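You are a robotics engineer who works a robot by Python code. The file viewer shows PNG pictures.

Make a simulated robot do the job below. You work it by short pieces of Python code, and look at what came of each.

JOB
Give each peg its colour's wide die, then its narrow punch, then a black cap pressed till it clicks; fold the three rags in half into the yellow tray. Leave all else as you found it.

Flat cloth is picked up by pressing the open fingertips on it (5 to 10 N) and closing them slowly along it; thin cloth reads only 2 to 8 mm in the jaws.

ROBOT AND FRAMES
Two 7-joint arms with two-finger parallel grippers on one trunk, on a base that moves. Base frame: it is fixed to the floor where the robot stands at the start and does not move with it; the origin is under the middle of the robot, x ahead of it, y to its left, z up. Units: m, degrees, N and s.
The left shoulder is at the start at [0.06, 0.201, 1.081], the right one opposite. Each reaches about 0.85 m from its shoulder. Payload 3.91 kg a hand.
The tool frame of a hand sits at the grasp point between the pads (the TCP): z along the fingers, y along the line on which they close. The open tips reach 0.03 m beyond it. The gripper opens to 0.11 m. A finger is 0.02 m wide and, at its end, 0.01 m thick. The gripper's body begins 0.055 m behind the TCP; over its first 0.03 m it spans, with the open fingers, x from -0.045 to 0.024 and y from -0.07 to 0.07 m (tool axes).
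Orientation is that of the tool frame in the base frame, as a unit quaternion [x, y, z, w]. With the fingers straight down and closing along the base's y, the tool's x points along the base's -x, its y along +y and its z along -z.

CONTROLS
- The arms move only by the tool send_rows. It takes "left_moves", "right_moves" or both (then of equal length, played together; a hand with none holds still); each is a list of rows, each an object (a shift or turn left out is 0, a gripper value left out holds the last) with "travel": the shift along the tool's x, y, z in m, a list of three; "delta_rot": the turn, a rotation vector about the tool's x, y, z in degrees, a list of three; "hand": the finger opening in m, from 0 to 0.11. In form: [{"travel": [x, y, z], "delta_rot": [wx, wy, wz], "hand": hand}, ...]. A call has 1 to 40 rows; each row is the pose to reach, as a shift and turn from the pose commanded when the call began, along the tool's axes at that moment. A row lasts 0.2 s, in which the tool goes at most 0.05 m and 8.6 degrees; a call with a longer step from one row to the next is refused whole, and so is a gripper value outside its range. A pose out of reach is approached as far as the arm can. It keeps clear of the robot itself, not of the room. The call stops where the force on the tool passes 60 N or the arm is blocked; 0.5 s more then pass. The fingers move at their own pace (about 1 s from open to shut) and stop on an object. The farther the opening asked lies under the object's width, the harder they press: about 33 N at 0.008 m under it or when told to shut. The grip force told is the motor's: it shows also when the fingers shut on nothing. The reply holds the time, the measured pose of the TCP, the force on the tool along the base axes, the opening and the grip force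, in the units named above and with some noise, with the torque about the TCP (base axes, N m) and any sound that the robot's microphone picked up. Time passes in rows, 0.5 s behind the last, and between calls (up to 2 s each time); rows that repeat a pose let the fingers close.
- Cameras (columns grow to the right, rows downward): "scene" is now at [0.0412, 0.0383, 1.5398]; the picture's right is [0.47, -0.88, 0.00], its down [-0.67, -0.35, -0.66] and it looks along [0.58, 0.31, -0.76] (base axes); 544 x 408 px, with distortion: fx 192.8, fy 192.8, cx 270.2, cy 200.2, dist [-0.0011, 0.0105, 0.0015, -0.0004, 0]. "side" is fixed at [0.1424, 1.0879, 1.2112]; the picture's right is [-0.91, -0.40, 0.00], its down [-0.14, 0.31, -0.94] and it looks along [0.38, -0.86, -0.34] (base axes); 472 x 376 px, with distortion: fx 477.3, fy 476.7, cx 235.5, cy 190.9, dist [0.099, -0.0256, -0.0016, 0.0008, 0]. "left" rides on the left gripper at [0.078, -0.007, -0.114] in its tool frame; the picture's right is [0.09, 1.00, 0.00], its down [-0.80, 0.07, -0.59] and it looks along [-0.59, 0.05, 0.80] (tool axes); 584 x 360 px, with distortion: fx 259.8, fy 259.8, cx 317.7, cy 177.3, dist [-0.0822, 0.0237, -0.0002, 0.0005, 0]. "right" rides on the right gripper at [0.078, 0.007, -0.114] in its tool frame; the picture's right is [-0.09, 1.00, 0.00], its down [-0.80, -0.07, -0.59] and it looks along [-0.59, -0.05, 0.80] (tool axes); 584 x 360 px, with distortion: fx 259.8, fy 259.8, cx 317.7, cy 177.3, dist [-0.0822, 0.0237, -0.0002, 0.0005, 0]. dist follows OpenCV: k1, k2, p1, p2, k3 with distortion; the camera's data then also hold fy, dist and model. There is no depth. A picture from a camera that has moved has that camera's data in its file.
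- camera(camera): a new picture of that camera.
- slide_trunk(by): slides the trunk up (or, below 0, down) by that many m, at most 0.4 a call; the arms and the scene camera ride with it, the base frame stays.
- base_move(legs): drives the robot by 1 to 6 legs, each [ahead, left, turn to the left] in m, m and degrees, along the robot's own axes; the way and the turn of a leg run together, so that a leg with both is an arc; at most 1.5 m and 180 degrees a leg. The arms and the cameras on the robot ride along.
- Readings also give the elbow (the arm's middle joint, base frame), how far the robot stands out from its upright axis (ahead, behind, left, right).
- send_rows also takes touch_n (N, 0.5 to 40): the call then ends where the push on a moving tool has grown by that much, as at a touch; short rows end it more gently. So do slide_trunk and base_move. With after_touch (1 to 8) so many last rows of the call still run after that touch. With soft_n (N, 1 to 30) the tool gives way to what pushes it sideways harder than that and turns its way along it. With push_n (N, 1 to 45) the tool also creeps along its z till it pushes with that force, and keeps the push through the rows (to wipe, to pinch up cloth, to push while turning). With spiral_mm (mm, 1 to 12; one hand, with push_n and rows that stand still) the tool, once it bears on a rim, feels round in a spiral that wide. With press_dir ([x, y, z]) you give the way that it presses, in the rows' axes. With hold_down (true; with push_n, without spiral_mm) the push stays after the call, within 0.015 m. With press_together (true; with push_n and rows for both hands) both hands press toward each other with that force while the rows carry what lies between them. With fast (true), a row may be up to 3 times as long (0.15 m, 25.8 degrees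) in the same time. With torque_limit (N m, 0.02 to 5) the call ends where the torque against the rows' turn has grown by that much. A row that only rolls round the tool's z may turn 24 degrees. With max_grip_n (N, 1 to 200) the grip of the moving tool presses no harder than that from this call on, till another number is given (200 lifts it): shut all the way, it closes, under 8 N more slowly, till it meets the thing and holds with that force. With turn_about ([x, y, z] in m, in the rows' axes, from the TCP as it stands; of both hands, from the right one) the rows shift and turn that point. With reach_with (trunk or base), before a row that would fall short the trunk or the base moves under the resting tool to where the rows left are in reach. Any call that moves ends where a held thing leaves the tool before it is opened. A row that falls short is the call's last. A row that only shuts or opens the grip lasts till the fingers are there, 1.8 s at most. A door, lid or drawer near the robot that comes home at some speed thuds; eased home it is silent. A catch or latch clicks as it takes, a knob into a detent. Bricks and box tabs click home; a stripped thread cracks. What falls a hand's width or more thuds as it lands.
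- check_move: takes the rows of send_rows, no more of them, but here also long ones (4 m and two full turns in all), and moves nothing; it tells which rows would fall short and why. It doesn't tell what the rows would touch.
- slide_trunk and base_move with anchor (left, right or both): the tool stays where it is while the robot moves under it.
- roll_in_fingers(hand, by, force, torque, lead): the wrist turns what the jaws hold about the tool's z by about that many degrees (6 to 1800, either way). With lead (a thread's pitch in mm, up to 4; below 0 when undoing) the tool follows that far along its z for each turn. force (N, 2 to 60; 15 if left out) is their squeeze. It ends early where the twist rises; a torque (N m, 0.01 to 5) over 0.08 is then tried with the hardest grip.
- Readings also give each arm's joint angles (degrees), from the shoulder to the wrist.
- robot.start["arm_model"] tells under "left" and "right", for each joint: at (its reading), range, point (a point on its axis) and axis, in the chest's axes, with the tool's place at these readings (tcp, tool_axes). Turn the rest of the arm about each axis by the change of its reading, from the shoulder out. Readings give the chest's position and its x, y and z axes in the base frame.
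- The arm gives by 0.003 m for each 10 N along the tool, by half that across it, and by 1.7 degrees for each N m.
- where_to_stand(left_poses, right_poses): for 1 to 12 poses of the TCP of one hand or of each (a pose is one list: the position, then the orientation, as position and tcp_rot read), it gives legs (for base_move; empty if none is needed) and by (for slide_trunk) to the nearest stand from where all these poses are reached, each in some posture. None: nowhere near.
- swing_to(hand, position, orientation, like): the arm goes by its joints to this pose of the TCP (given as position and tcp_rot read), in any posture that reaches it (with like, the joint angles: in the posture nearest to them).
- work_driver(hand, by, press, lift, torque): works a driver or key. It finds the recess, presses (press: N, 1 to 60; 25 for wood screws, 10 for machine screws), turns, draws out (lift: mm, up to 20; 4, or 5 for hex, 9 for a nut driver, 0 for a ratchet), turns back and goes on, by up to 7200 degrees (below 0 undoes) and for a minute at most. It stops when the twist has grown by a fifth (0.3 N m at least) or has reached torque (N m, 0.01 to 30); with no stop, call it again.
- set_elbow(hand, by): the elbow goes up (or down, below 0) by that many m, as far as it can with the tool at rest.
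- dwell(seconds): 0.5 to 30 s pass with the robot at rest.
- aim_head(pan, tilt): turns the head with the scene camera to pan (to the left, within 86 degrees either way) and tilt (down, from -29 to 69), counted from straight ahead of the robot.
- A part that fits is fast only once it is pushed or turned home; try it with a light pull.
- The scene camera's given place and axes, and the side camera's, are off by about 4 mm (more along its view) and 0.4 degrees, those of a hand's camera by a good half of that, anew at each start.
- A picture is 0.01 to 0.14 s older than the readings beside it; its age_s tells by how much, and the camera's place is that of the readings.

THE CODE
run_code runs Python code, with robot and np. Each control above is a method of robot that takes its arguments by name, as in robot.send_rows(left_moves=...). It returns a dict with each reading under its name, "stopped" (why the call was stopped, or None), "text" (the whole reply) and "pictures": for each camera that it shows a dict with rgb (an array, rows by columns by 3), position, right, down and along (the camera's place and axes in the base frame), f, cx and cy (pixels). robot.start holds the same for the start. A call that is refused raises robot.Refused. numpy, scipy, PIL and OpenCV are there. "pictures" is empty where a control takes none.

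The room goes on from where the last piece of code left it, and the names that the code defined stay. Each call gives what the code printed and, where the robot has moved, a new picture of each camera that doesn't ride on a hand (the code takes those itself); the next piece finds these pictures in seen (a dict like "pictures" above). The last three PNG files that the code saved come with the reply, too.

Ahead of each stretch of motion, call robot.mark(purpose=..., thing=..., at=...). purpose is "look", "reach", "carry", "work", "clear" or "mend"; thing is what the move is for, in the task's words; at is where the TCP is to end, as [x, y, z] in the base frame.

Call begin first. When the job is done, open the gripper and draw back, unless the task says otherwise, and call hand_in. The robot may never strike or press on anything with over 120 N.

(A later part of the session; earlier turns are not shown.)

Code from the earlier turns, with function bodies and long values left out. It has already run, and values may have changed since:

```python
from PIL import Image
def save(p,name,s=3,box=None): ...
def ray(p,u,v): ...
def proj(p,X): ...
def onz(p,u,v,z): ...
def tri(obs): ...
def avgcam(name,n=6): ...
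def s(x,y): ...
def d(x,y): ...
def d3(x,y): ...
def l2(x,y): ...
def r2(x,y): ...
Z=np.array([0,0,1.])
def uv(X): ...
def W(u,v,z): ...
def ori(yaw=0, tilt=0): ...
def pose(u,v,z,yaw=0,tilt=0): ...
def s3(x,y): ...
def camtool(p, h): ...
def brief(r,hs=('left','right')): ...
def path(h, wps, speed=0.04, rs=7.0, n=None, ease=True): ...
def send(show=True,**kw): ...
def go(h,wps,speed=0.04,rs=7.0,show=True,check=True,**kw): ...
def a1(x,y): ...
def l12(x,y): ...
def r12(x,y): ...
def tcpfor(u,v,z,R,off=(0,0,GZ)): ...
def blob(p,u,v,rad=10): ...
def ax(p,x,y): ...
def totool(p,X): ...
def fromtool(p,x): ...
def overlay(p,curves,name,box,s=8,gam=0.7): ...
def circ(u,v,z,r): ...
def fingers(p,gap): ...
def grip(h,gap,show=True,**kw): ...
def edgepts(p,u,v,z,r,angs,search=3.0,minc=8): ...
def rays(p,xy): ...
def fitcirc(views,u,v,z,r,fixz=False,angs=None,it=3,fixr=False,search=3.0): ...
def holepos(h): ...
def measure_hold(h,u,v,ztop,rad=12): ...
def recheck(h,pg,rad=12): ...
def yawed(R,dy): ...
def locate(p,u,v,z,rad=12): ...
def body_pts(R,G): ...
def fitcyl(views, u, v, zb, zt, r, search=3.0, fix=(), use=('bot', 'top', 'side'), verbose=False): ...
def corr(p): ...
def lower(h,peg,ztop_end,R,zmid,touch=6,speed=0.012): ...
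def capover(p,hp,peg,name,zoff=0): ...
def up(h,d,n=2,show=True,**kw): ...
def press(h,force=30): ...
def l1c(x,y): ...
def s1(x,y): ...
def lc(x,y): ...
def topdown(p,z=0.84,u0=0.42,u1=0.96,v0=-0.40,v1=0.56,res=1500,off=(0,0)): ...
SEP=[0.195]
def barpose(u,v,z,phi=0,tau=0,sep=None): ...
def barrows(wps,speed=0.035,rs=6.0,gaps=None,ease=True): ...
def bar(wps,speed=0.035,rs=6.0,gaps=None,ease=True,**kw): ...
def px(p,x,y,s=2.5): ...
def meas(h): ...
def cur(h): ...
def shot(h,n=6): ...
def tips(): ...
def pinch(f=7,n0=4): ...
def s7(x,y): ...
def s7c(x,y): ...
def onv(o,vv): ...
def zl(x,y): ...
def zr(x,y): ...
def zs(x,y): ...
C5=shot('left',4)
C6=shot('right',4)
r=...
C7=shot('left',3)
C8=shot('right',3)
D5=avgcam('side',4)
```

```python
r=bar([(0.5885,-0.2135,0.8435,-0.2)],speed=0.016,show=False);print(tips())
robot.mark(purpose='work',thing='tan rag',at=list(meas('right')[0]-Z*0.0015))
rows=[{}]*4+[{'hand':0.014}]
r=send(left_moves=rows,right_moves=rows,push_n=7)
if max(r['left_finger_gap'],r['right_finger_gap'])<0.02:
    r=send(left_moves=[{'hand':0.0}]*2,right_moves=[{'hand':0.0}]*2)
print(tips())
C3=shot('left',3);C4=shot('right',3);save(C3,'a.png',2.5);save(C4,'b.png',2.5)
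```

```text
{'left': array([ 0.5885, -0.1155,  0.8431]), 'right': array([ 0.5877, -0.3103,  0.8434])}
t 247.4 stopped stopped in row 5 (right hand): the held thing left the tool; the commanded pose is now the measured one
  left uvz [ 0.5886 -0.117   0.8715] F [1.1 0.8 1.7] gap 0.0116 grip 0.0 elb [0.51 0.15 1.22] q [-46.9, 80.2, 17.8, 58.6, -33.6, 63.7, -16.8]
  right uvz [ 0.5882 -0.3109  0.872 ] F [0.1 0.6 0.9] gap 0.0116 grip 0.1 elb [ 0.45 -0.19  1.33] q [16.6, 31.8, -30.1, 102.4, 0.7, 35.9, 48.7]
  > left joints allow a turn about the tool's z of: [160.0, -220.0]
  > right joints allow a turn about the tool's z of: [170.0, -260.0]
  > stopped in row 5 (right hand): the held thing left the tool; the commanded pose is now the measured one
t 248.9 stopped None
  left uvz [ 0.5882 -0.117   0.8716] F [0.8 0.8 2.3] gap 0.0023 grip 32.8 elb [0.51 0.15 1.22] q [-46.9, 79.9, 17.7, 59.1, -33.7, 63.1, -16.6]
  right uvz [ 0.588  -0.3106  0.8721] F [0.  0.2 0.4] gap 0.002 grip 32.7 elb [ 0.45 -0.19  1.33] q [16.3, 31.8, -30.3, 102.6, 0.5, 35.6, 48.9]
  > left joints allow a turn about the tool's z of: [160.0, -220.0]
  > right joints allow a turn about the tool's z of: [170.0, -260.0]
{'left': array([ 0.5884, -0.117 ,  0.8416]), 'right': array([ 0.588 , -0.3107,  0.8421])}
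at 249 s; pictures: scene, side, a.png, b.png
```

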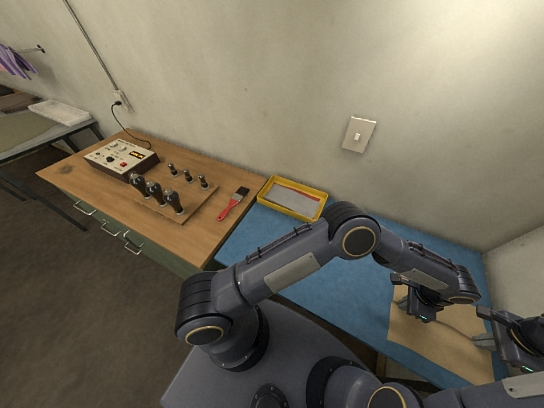

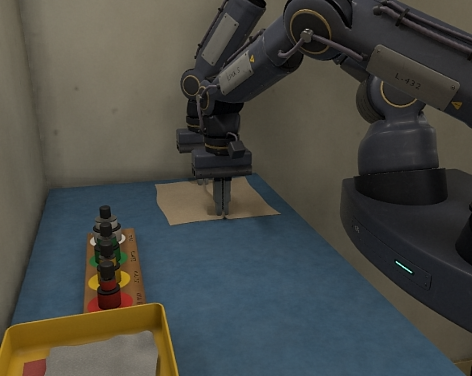

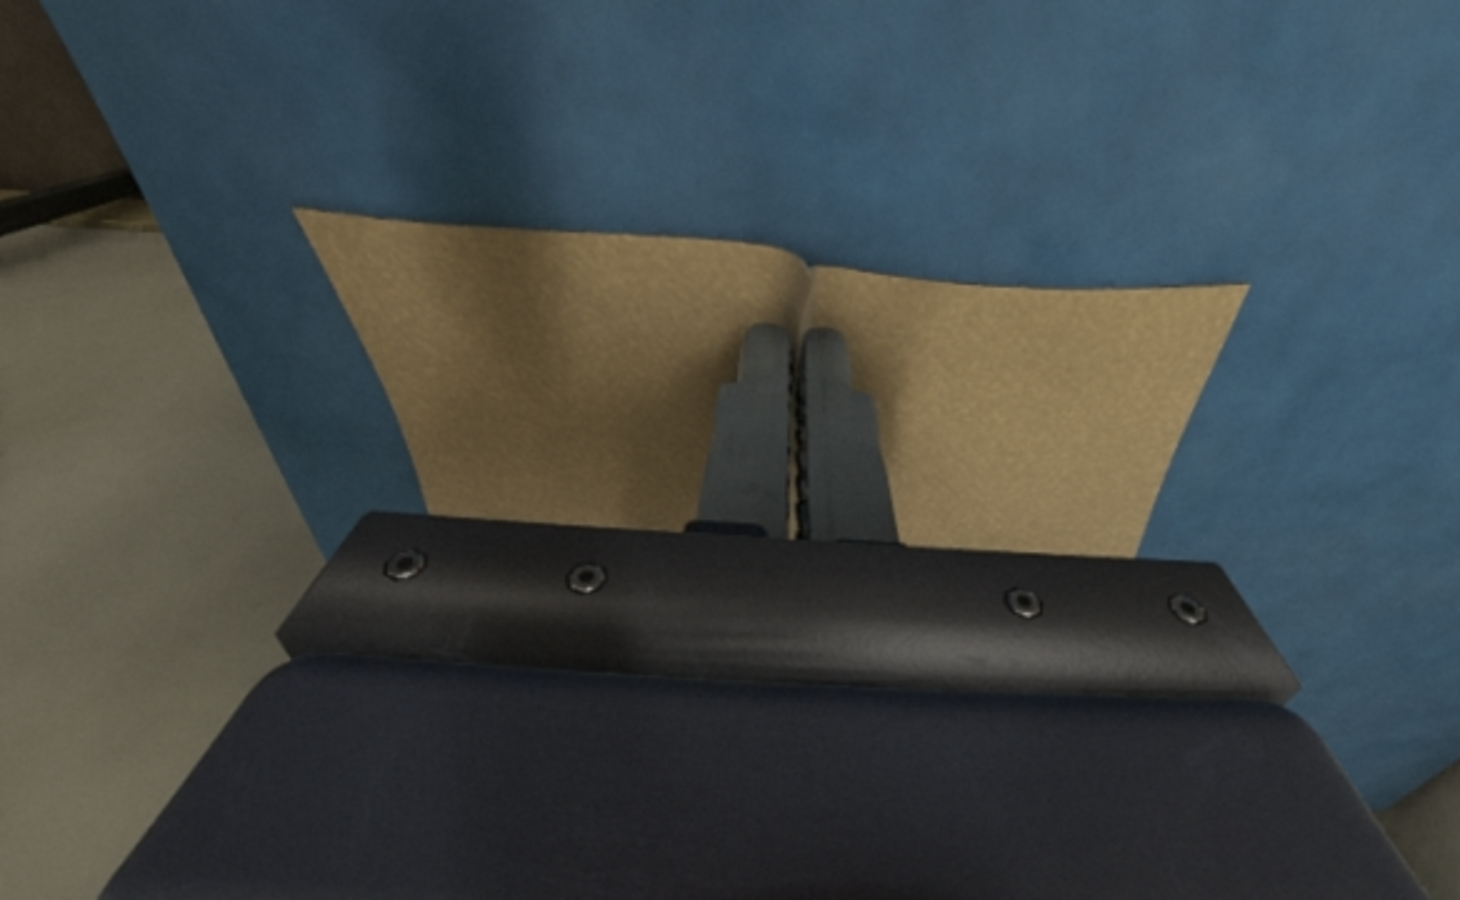

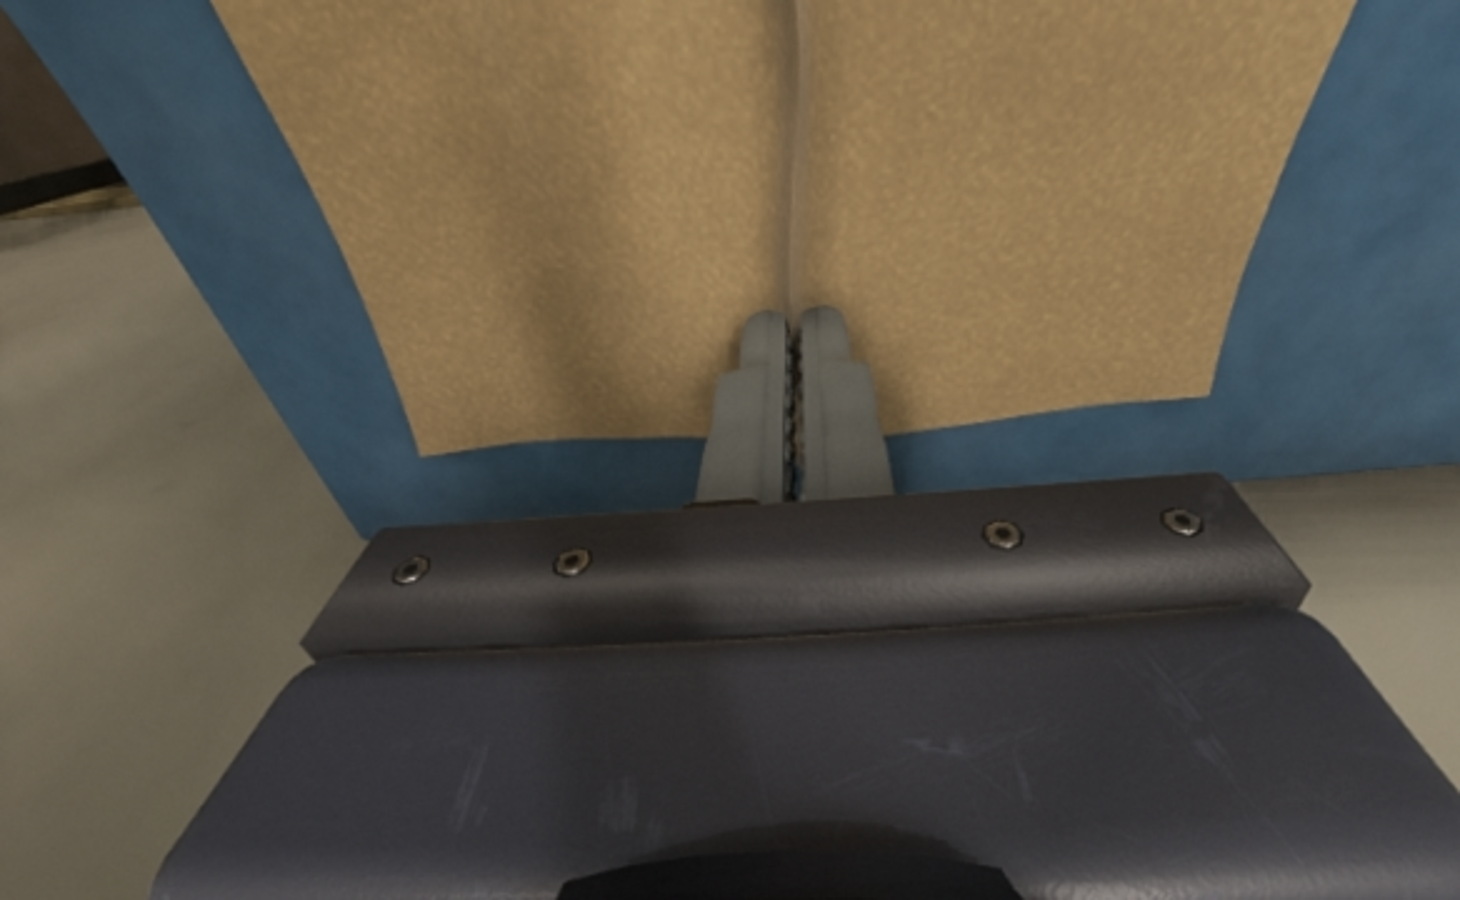

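```python
print('L',[uv(onz(*px(C3,*q),0.84)).round(4) for q in [(292,208),(1251,284)]],'R',[uv(onz(*px(C4,*q),0.839)).round(4) for q in [(420,457),(1210,396)]])
SEP[0]=0.194
robot.mark(purpose='work',thing='tan rag',at=list(barpose(0.589,-0.2,0.96,0,2)['right'][0]))
rows=barrows([(0.588,-0.2135,0.875,-0.1,0),(0.589,-0.2,0.96,0,2),(0.60,-0.10,1.005,0,7),(0.635,0.17,1.02,0,16)],speed=0.027)
print(len(rows['left_moves']))
r=bar([(0.588,-0.2135,0.875,-0.1,0),(0.589,-0.2,0.96,0,2),(0.60,-0.10,1.005,0,7),(0.635,0.17,1.02,0,16)],speed=0.027);print(tips())
C5=shot('left',3);C6=shot('right',3);D6=avgcam('side',3);save(C5,'a.png',2.5);save(C6,'b.png',2.5);save(D6,'c.png',3)
```

```text
L [array([ 0.4721, -0.0855,  0.84  ]), array([ 0.6971, -0.0871,  0.84  ])] R [array([ 0.474 , -0.3358,  0.839 ]), array([ 0.6998, -0.3359,  0.839 ])]
21
t 254.2 stopped None
  left uvz [0.6273 0.2679 1.0498] F [-0.  -1.1  0.5] gap 0.002 grip 32.9 elb [0.36 0.45 1.4 ] q [-16.4, 14.7, 11.7, 115.6, -36.9, 50.7, -41.0]
  right uvz [0.6273 0.0726 1.0494] F [ 0.2  1.  -0.3] gap 0.002 grip 32.9 elb [ 0.36 -0.09  1.4 ] q [-39.3, 17.1, -11.2, 114.2, -29.6, 47.8, 135.7]
  > left joints allow a turn about the tool's z of: [140.0, -220.0]
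  > right joints allow a turn about the tool's z of: [40.0, -320.0]
{'left': array([0.6354, 0.2679, 1.0209]), 'right': array([0.6354, 0.0727, 1.0205])}
at 255 s; pictures: scene, side, a.png, b.png, c.png
```

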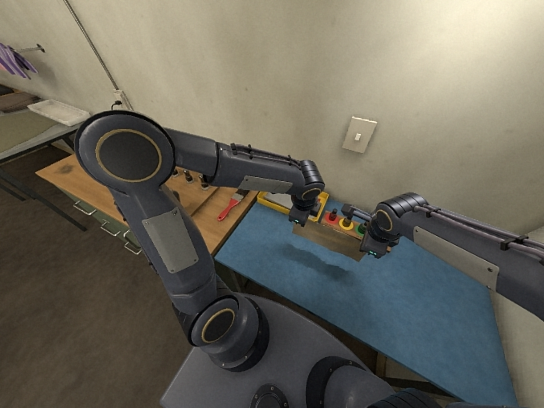

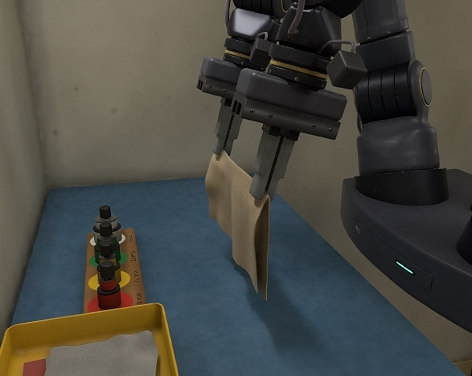

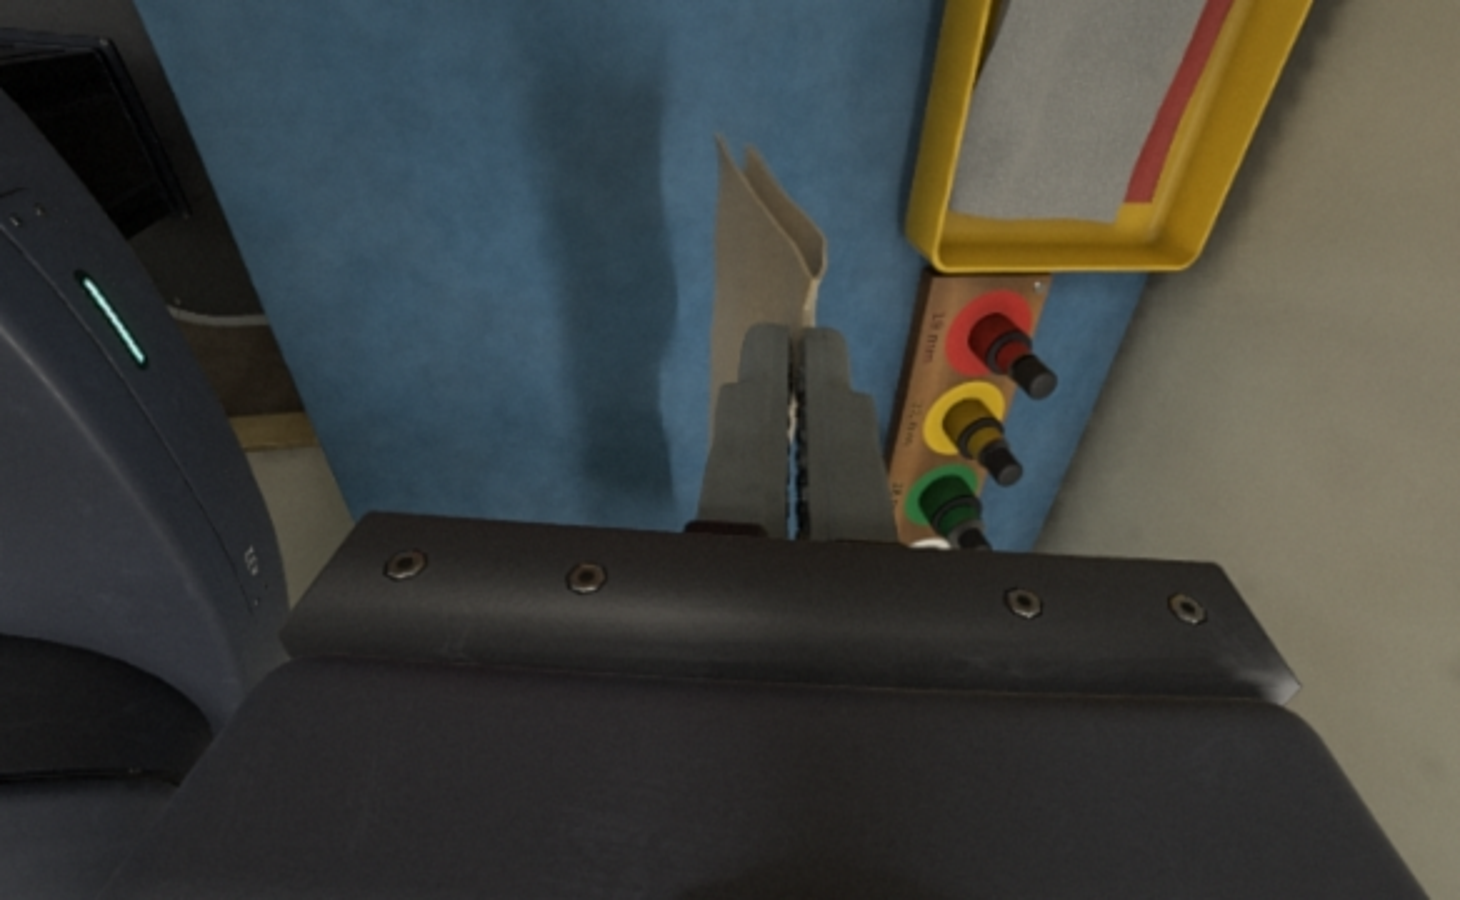

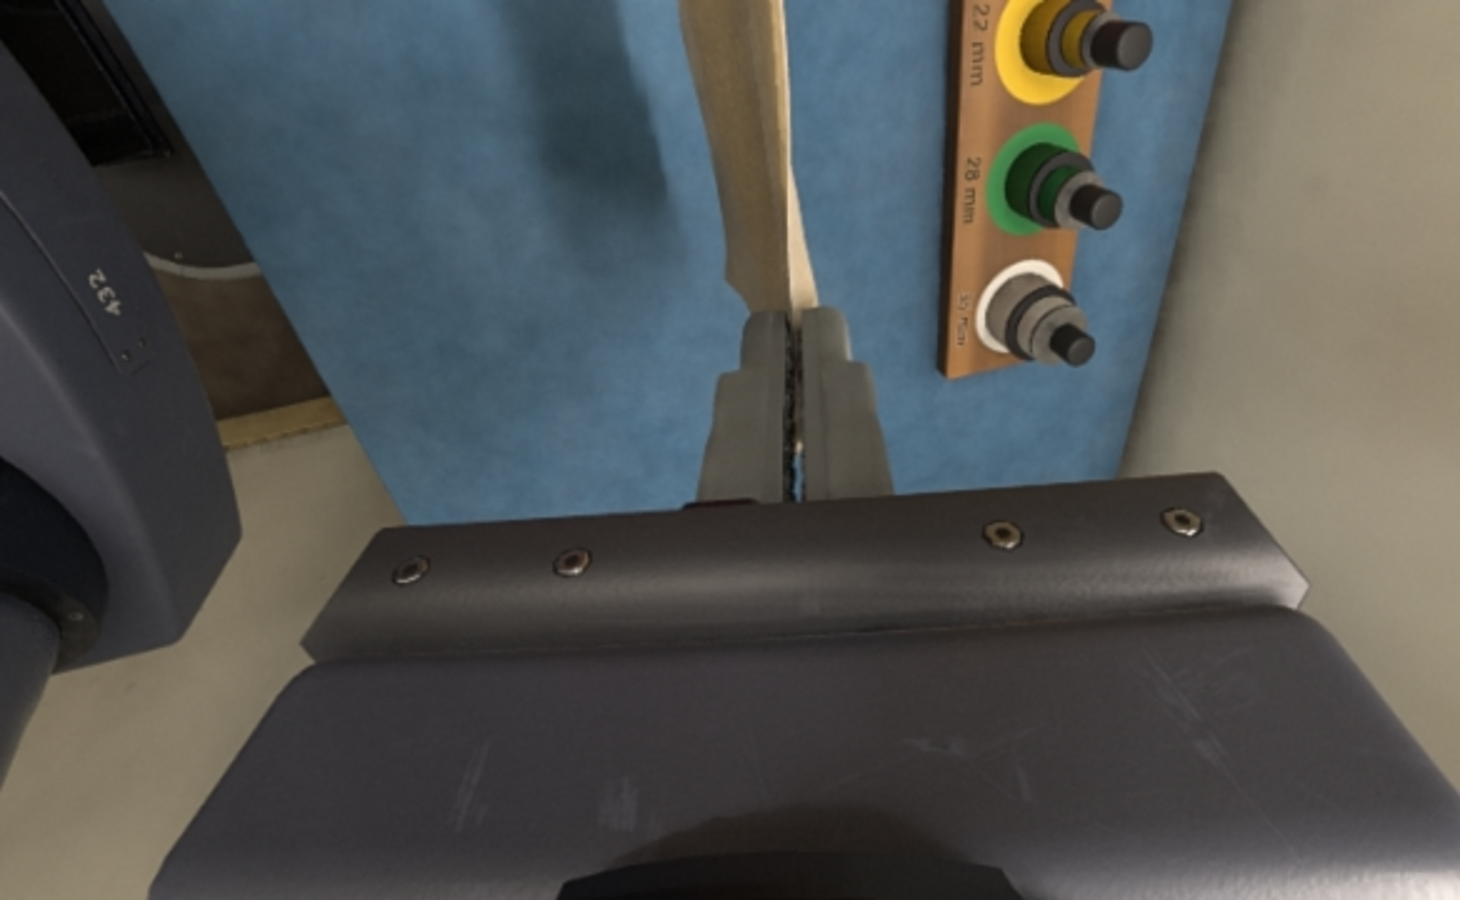

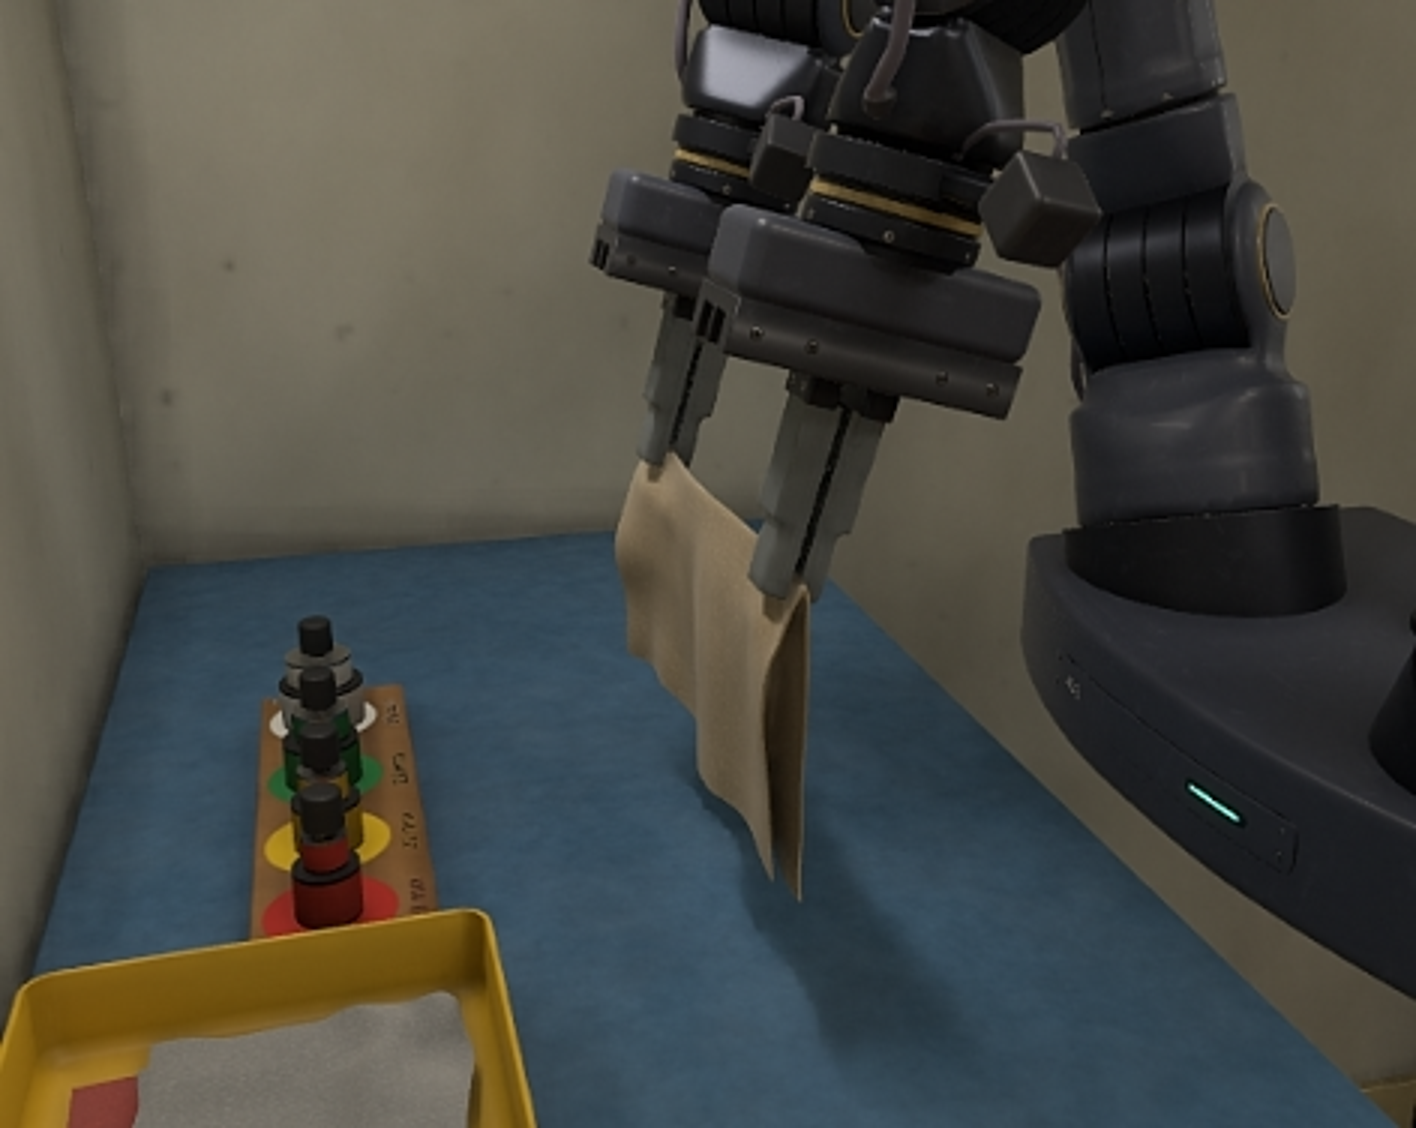

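```python
for nm,a,b in [('near L',px(C5,718,136),px(D6,800,902,3)),('far L',px(C5,748,146),px(D6,773,882,3)),('grey top R',px(C5,1115,222),px(D6,150,1042,3)),('grey fold R',px(C5,952,210),px(D6,455,995,3)),('red R',px(C5,1150,203),px(D6,72,1092,3))]:
    X,e=tri([a,b]);print(nm,uv(X).round(4),e)
print('far R',onv(px(D6,630,652,3),0.047),'near R',[onv(px(C6,726,280),vv) for vv in (0.045,0.055)])
print('mid',onv(px(D6,700,780,3),0.2),onv(px(D6,690,710,3),0.13))
overlay(C5,[],'a.png',(360,0,540,120),7,0.7)
```

```text
near L [0.6364 0.297  0.901 ] [0.0006, 0.0006]
far L [0.6464 0.2953 0.9103] [0.0001, 0.0001]
grey top R [0.8801 0.249  0.8514] [0.0013, 0.0013]
grey fold R [0.7672 0.2561 0.8555] [0.0005, 0.0005]
red R [0.9072 0.259  0.8438] [0.0005, 0.0005]
far R [0.649 0.047 0.905] near R [array([0.637, 0.045, 0.894]), array([0.634, 0.055, 0.92 ])]
mid [0.65  0.2   0.906] [0.636 0.13  0.907]
at 255 s; pictures: a.png
```

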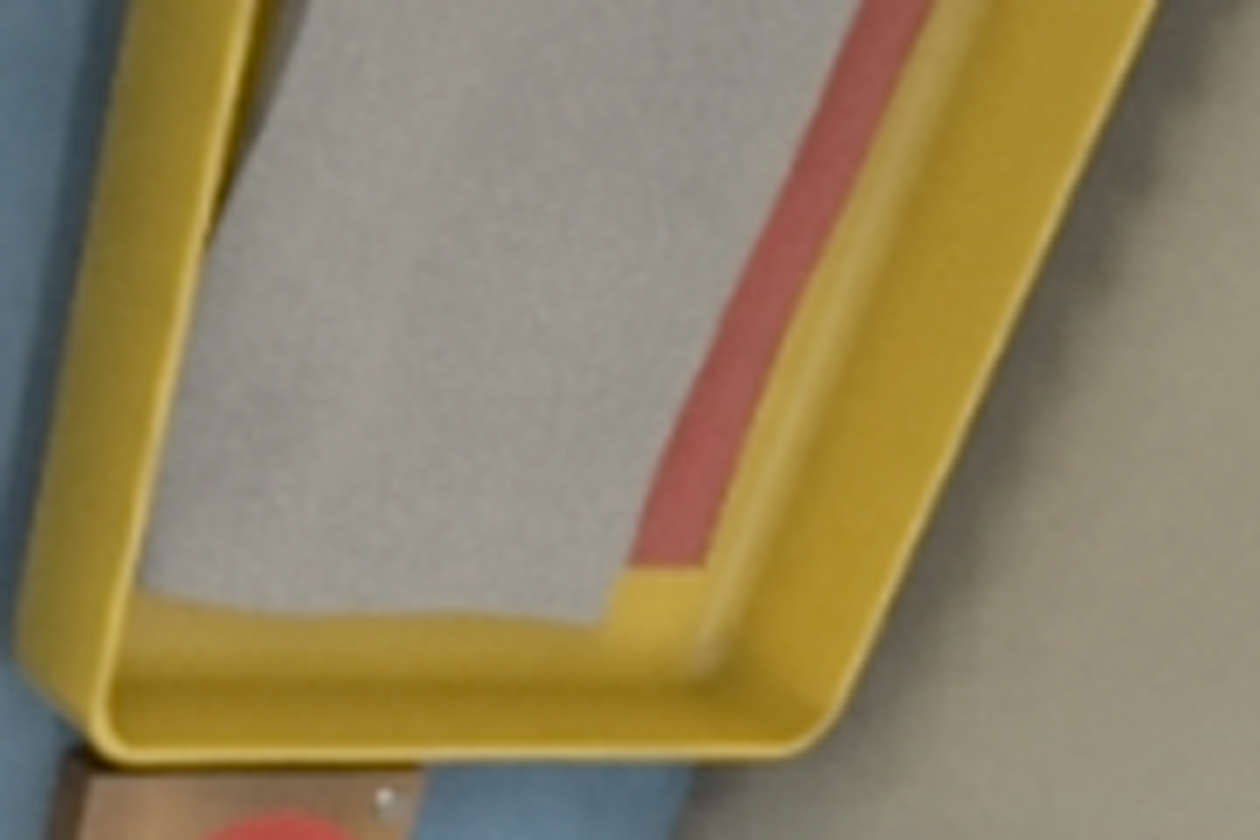

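```python
print(tips(), SEP)
p=avgcam('side',3); save(p,'side.png',2.5)
p=avgcam('scene',3); save(p,'scene.png',2.5)
```

```text
{'left': array([0.6354, 0.2679, 1.0209]), 'right': array([0.6354, 0.0727, 1.0205])} [0.194]
at 255 s; pictures: side.png, scene.png
```

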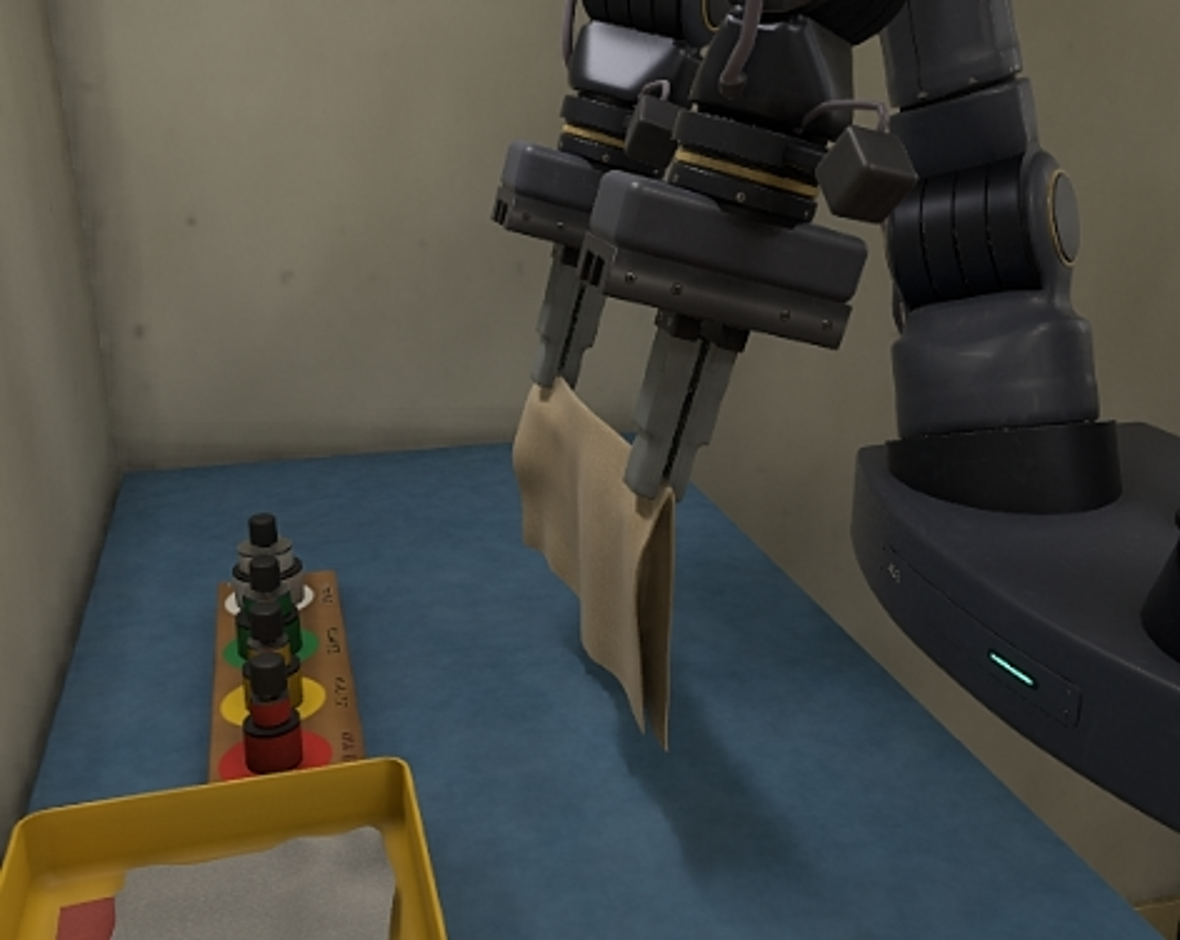

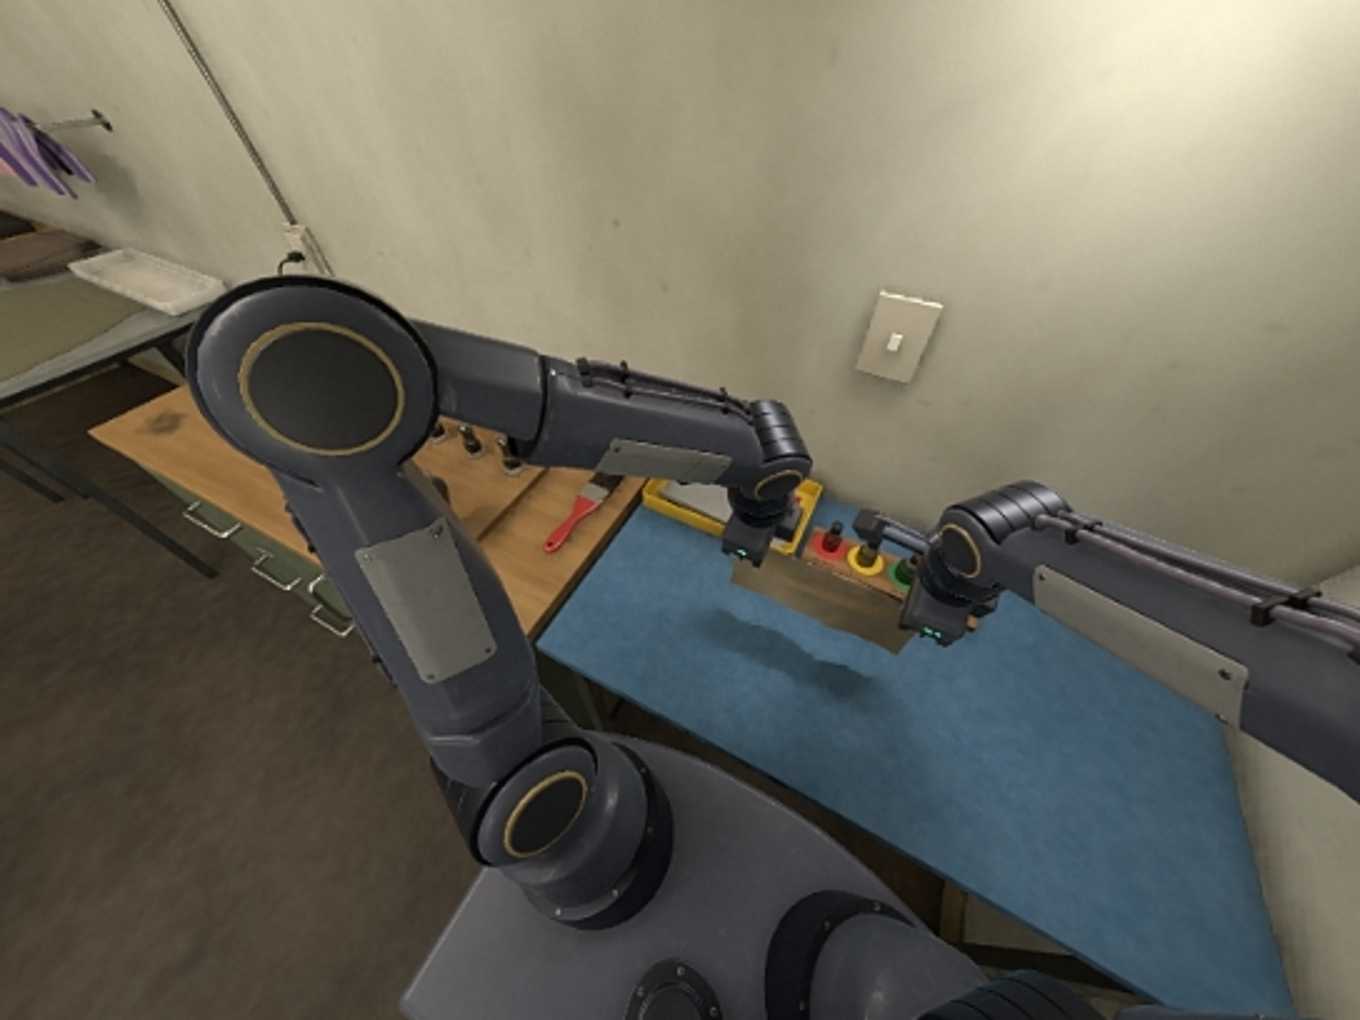

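```python
SEP[0]=0.1935
v=0.377
robot.mark(purpose='carry',thing='tan rag',at=[float(x) for x in barpose(0.793,v,0.867,0,22)['right'][0]])
r=bar([(0.68,0.31,1.024,0,19),(0.78,0.37,1.024,0,28),(0.875,v,1.007,0,35),(0.905,v,0.986,0,37),(0.918,v,0.974,0,38)],speed=0.02,rs=4)
print(tips())
pl=shot('left',4);pr=shot('right',4)
save(pl,'l.png',2.5);save(pr,'r.png',2.5)
p=avgcam('side',3); save(p,'side.png',2.5)
```

```text
t 260.6 stopped None
  left uvz [0.899  0.4743 0.9989] F [-0.4  0.   0.9] gap 0.002 grip 33.2 elb [0.49 0.49 1.31] q [10.1, 39.7, 1.8, 77.5, -28.8, 23.5, -83.3]
  right uvz [0.8987 0.2818 0.9976] F [ 0.1  0.1 -0.6] gap 0.002 grip 33.1 elb [0.53 0.11 1.25] q [-39.3, 70.3, -12.8, 49.1, -35.6, 44.0, 142.3]
  > left joints allow a turn about the tool's z of: [110.0, -320.0]
  > right joints allow a turn about the tool's z of: [60.0, -320.0]
{'left': array([0.9175, 0.4744, 0.9753]), 'right': array([0.9172, 0.2818, 0.974 ])}
at 265 s; pictures: scene, side, l.png, r.png, side.png
```

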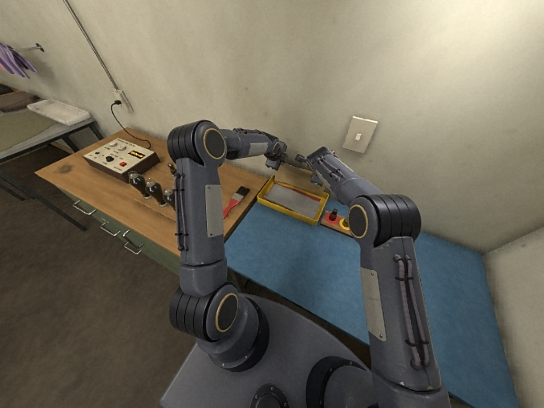

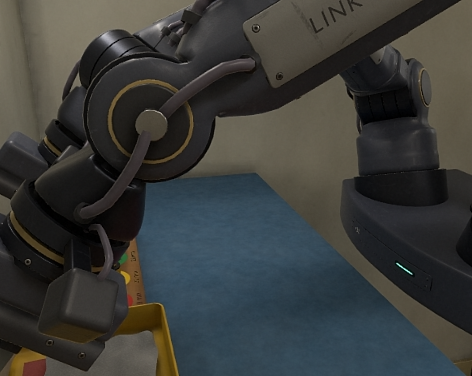

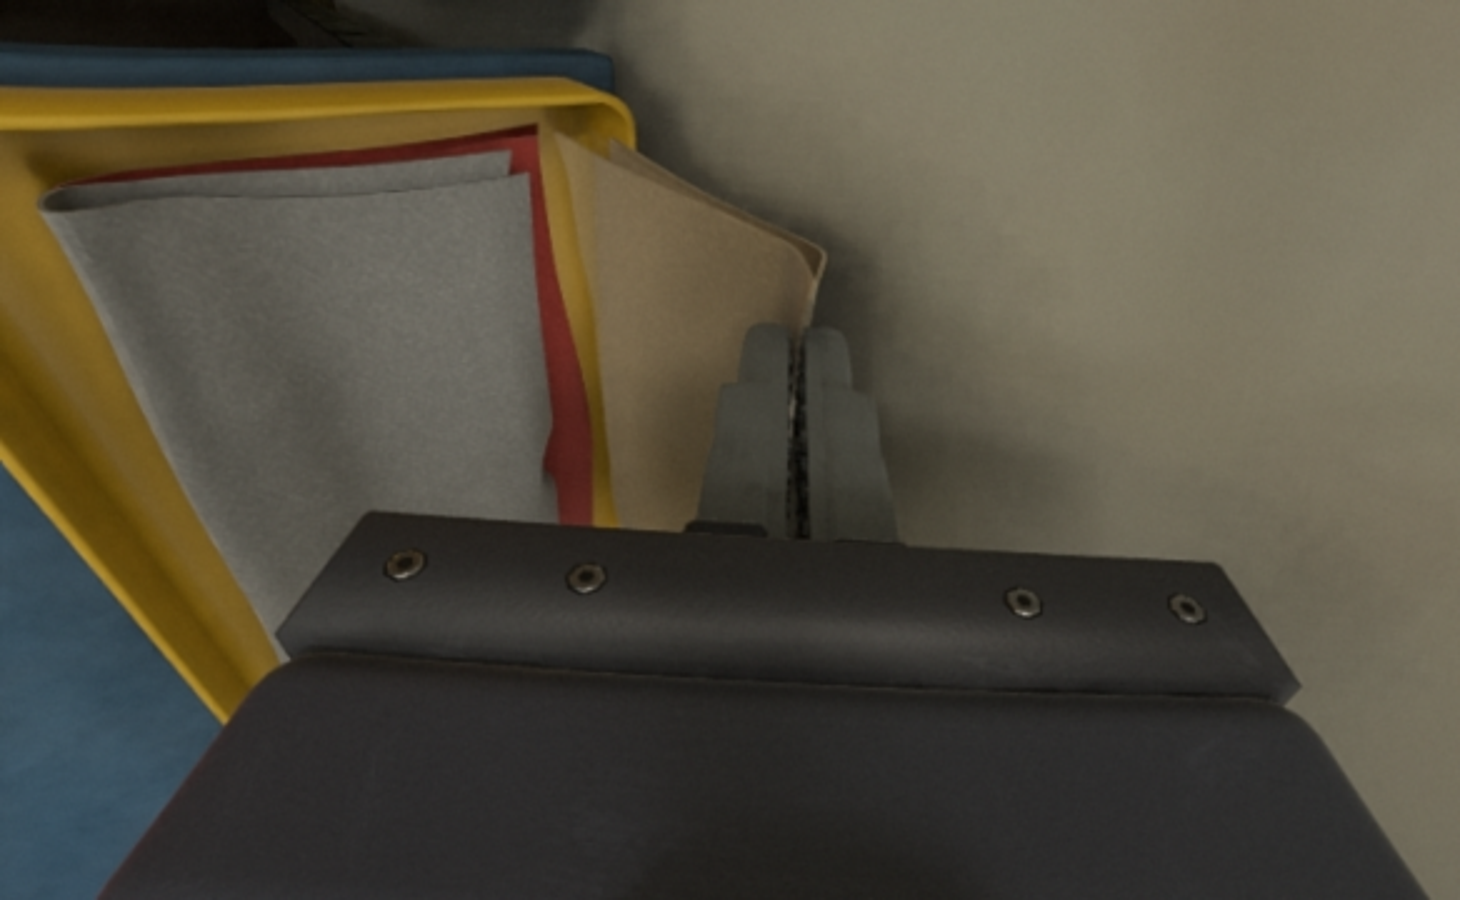

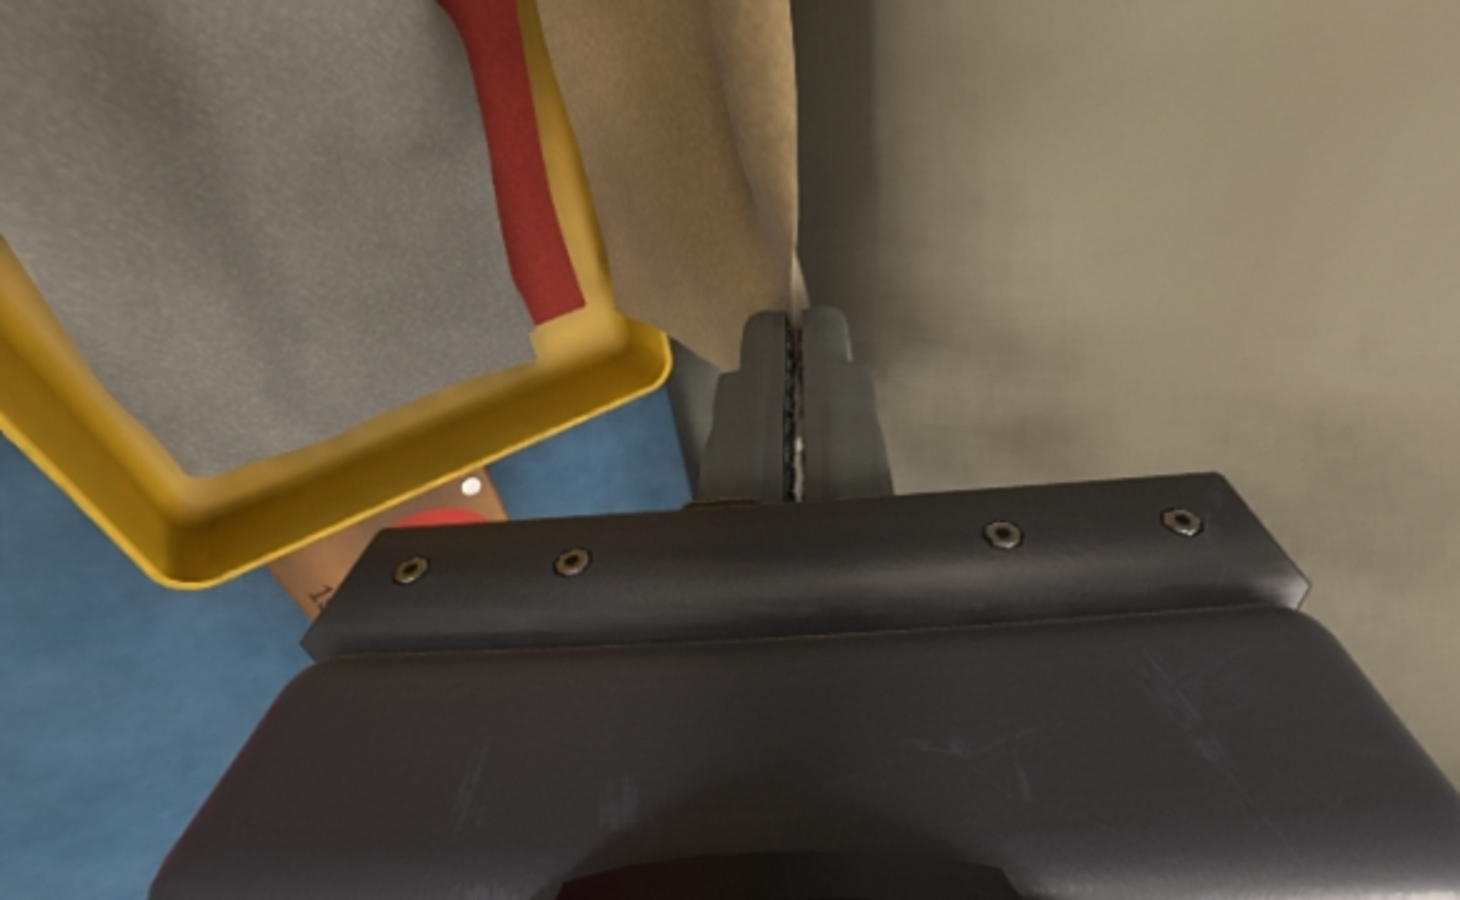

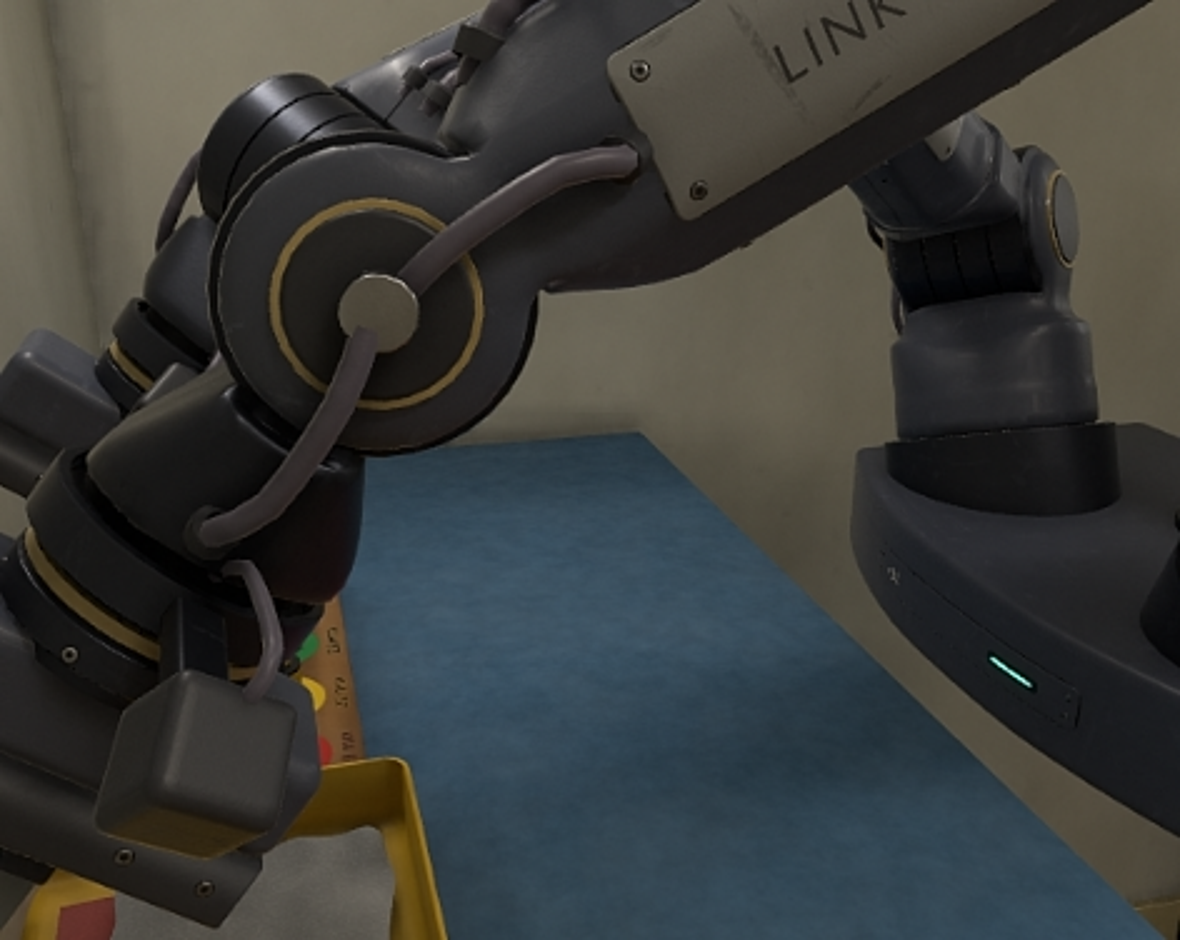

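```python
for nm,(x,y) in dict(near=(555,135),far=(612,142),top=(826,252)).items():
    for vv in (0.485,0.495,0.505):
        try: print(nm,vv,np.round(uv(onv(pl,*px(pl,x,y),vv)),4))
        except Exception as e: print(e);break
```

```text
onv() takes 2 positional arguments but 5 were given
onv() takes 2 positional arguments but 5 were given
onv() takes 2 positional arguments but 5 were given
at 265 s; pictures: none, as the robot has not moved
```

```python
for nm,(x,y) in dict(near=(555,135),far=(612,142),top=(826,252)).items():
    print(nm,[onv(px(pl,x,y),vv) for vv in (0.485,0.495,0.505)])
for nm,(x,y) in dict(near=(618,312)).items():
    print(nm,[onv(px(pr,x,y),vv) for vv in (0.25,0.26,0.27)])
overlay(pl,[],'l.png',(180,20,360,140),7,0.7)
```

```text
near [array([0.942, 0.485, 0.759]), array([0.925, 0.495, 0.806]), array([0.907, 0.505, 0.854])]
far [array([0.96 , 0.485, 0.782]), array([0.94 , 0.495, 0.826]), array([0.921, 0.505, 0.87 ])]
top [array([0.957, 0.485, 0.94 ]), array([0.938, 0.495, 0.961]), array([0.918, 0.505, 0.982])]
near [array([0.922, 0.25 , 0.841]), array([0.913, 0.26 , 0.864]), array([0.905, 0.27 , 0.887])]
at 265 s; pictures: l.png
```

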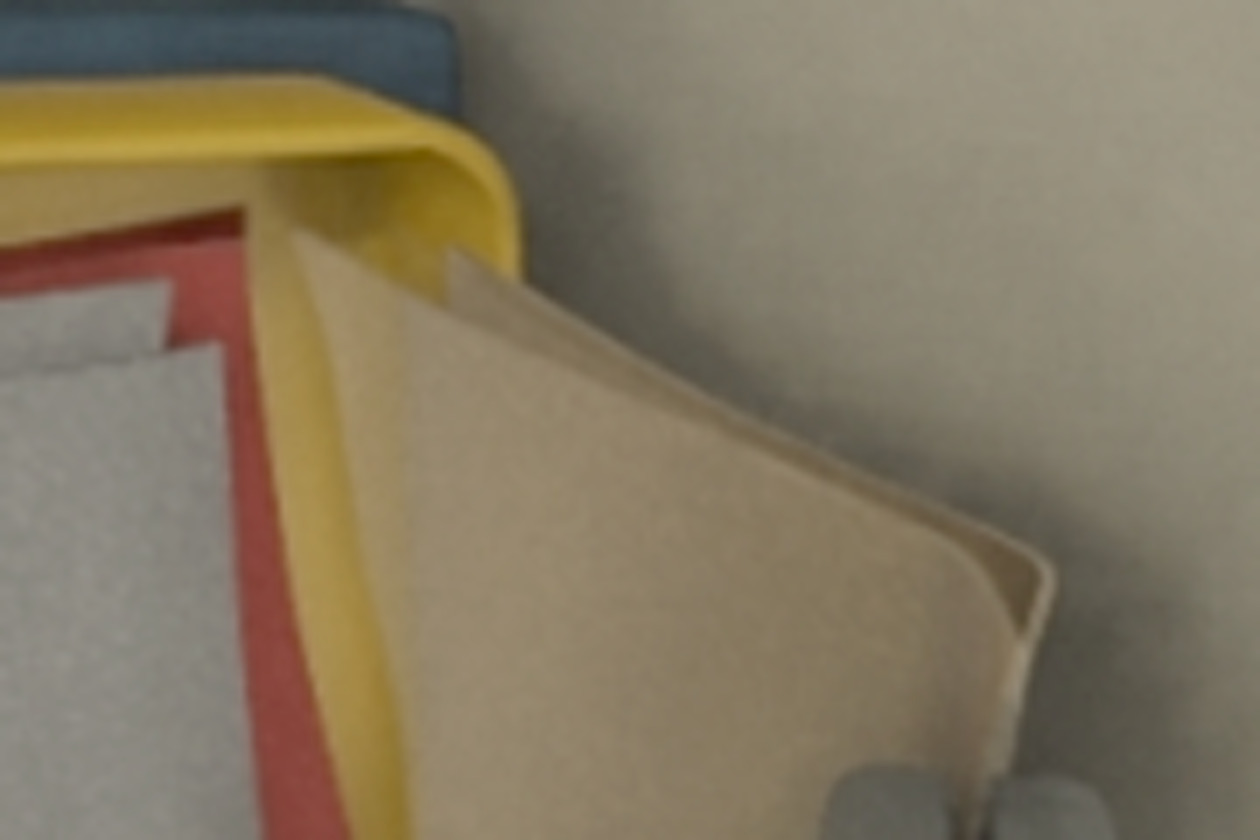

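```python
r=bar([(0.90,v,0.965,0,34),(0.88,v,0.9595,0,30),(0.86,v,0.947,0,27),(0.84,v,0.927,0,25)],speed=0.019,rs=4,ease=False)
print(tips())
pl=shot('left',4);pr=shot('right',4)
save(pl,'l.png',2.5);save(pr,'r.png',2.5)
p=avgcam('side',3); save(p,'side.png',2.5)
```

```text
t 266.7 stopped None
  left uvz [0.8268 0.4738 0.9539] F [-0.2 -0.2  0.9] gap 0.002 grip 32.6 elb [0.48 0.49 1.32] q [11.1, 36.9, 0.9, 86.7, -28.6, 30.2, -83.1]
  right uvz [0.8272 0.2798 0.9551] F [ 0.   0.2 -0.5] gap 0.002 grip 33.2 elb [0.52 0.1  1.27] q [-39.7, 66.5, -9.0, 60.5, -30.2, 47.2, 141.5]
  > left joints allow a turn about the tool's z of: [110.0, -320.0]
  > right joints allow a turn about the tool's z of: [70.0, -330.0]
{'left': array([0.8395, 0.4738, 0.9267]), 'right': array([0.8399, 0.2798, 0.9279])}
at 267 s; pictures: scene, side, l.png, r.png, side.png
```

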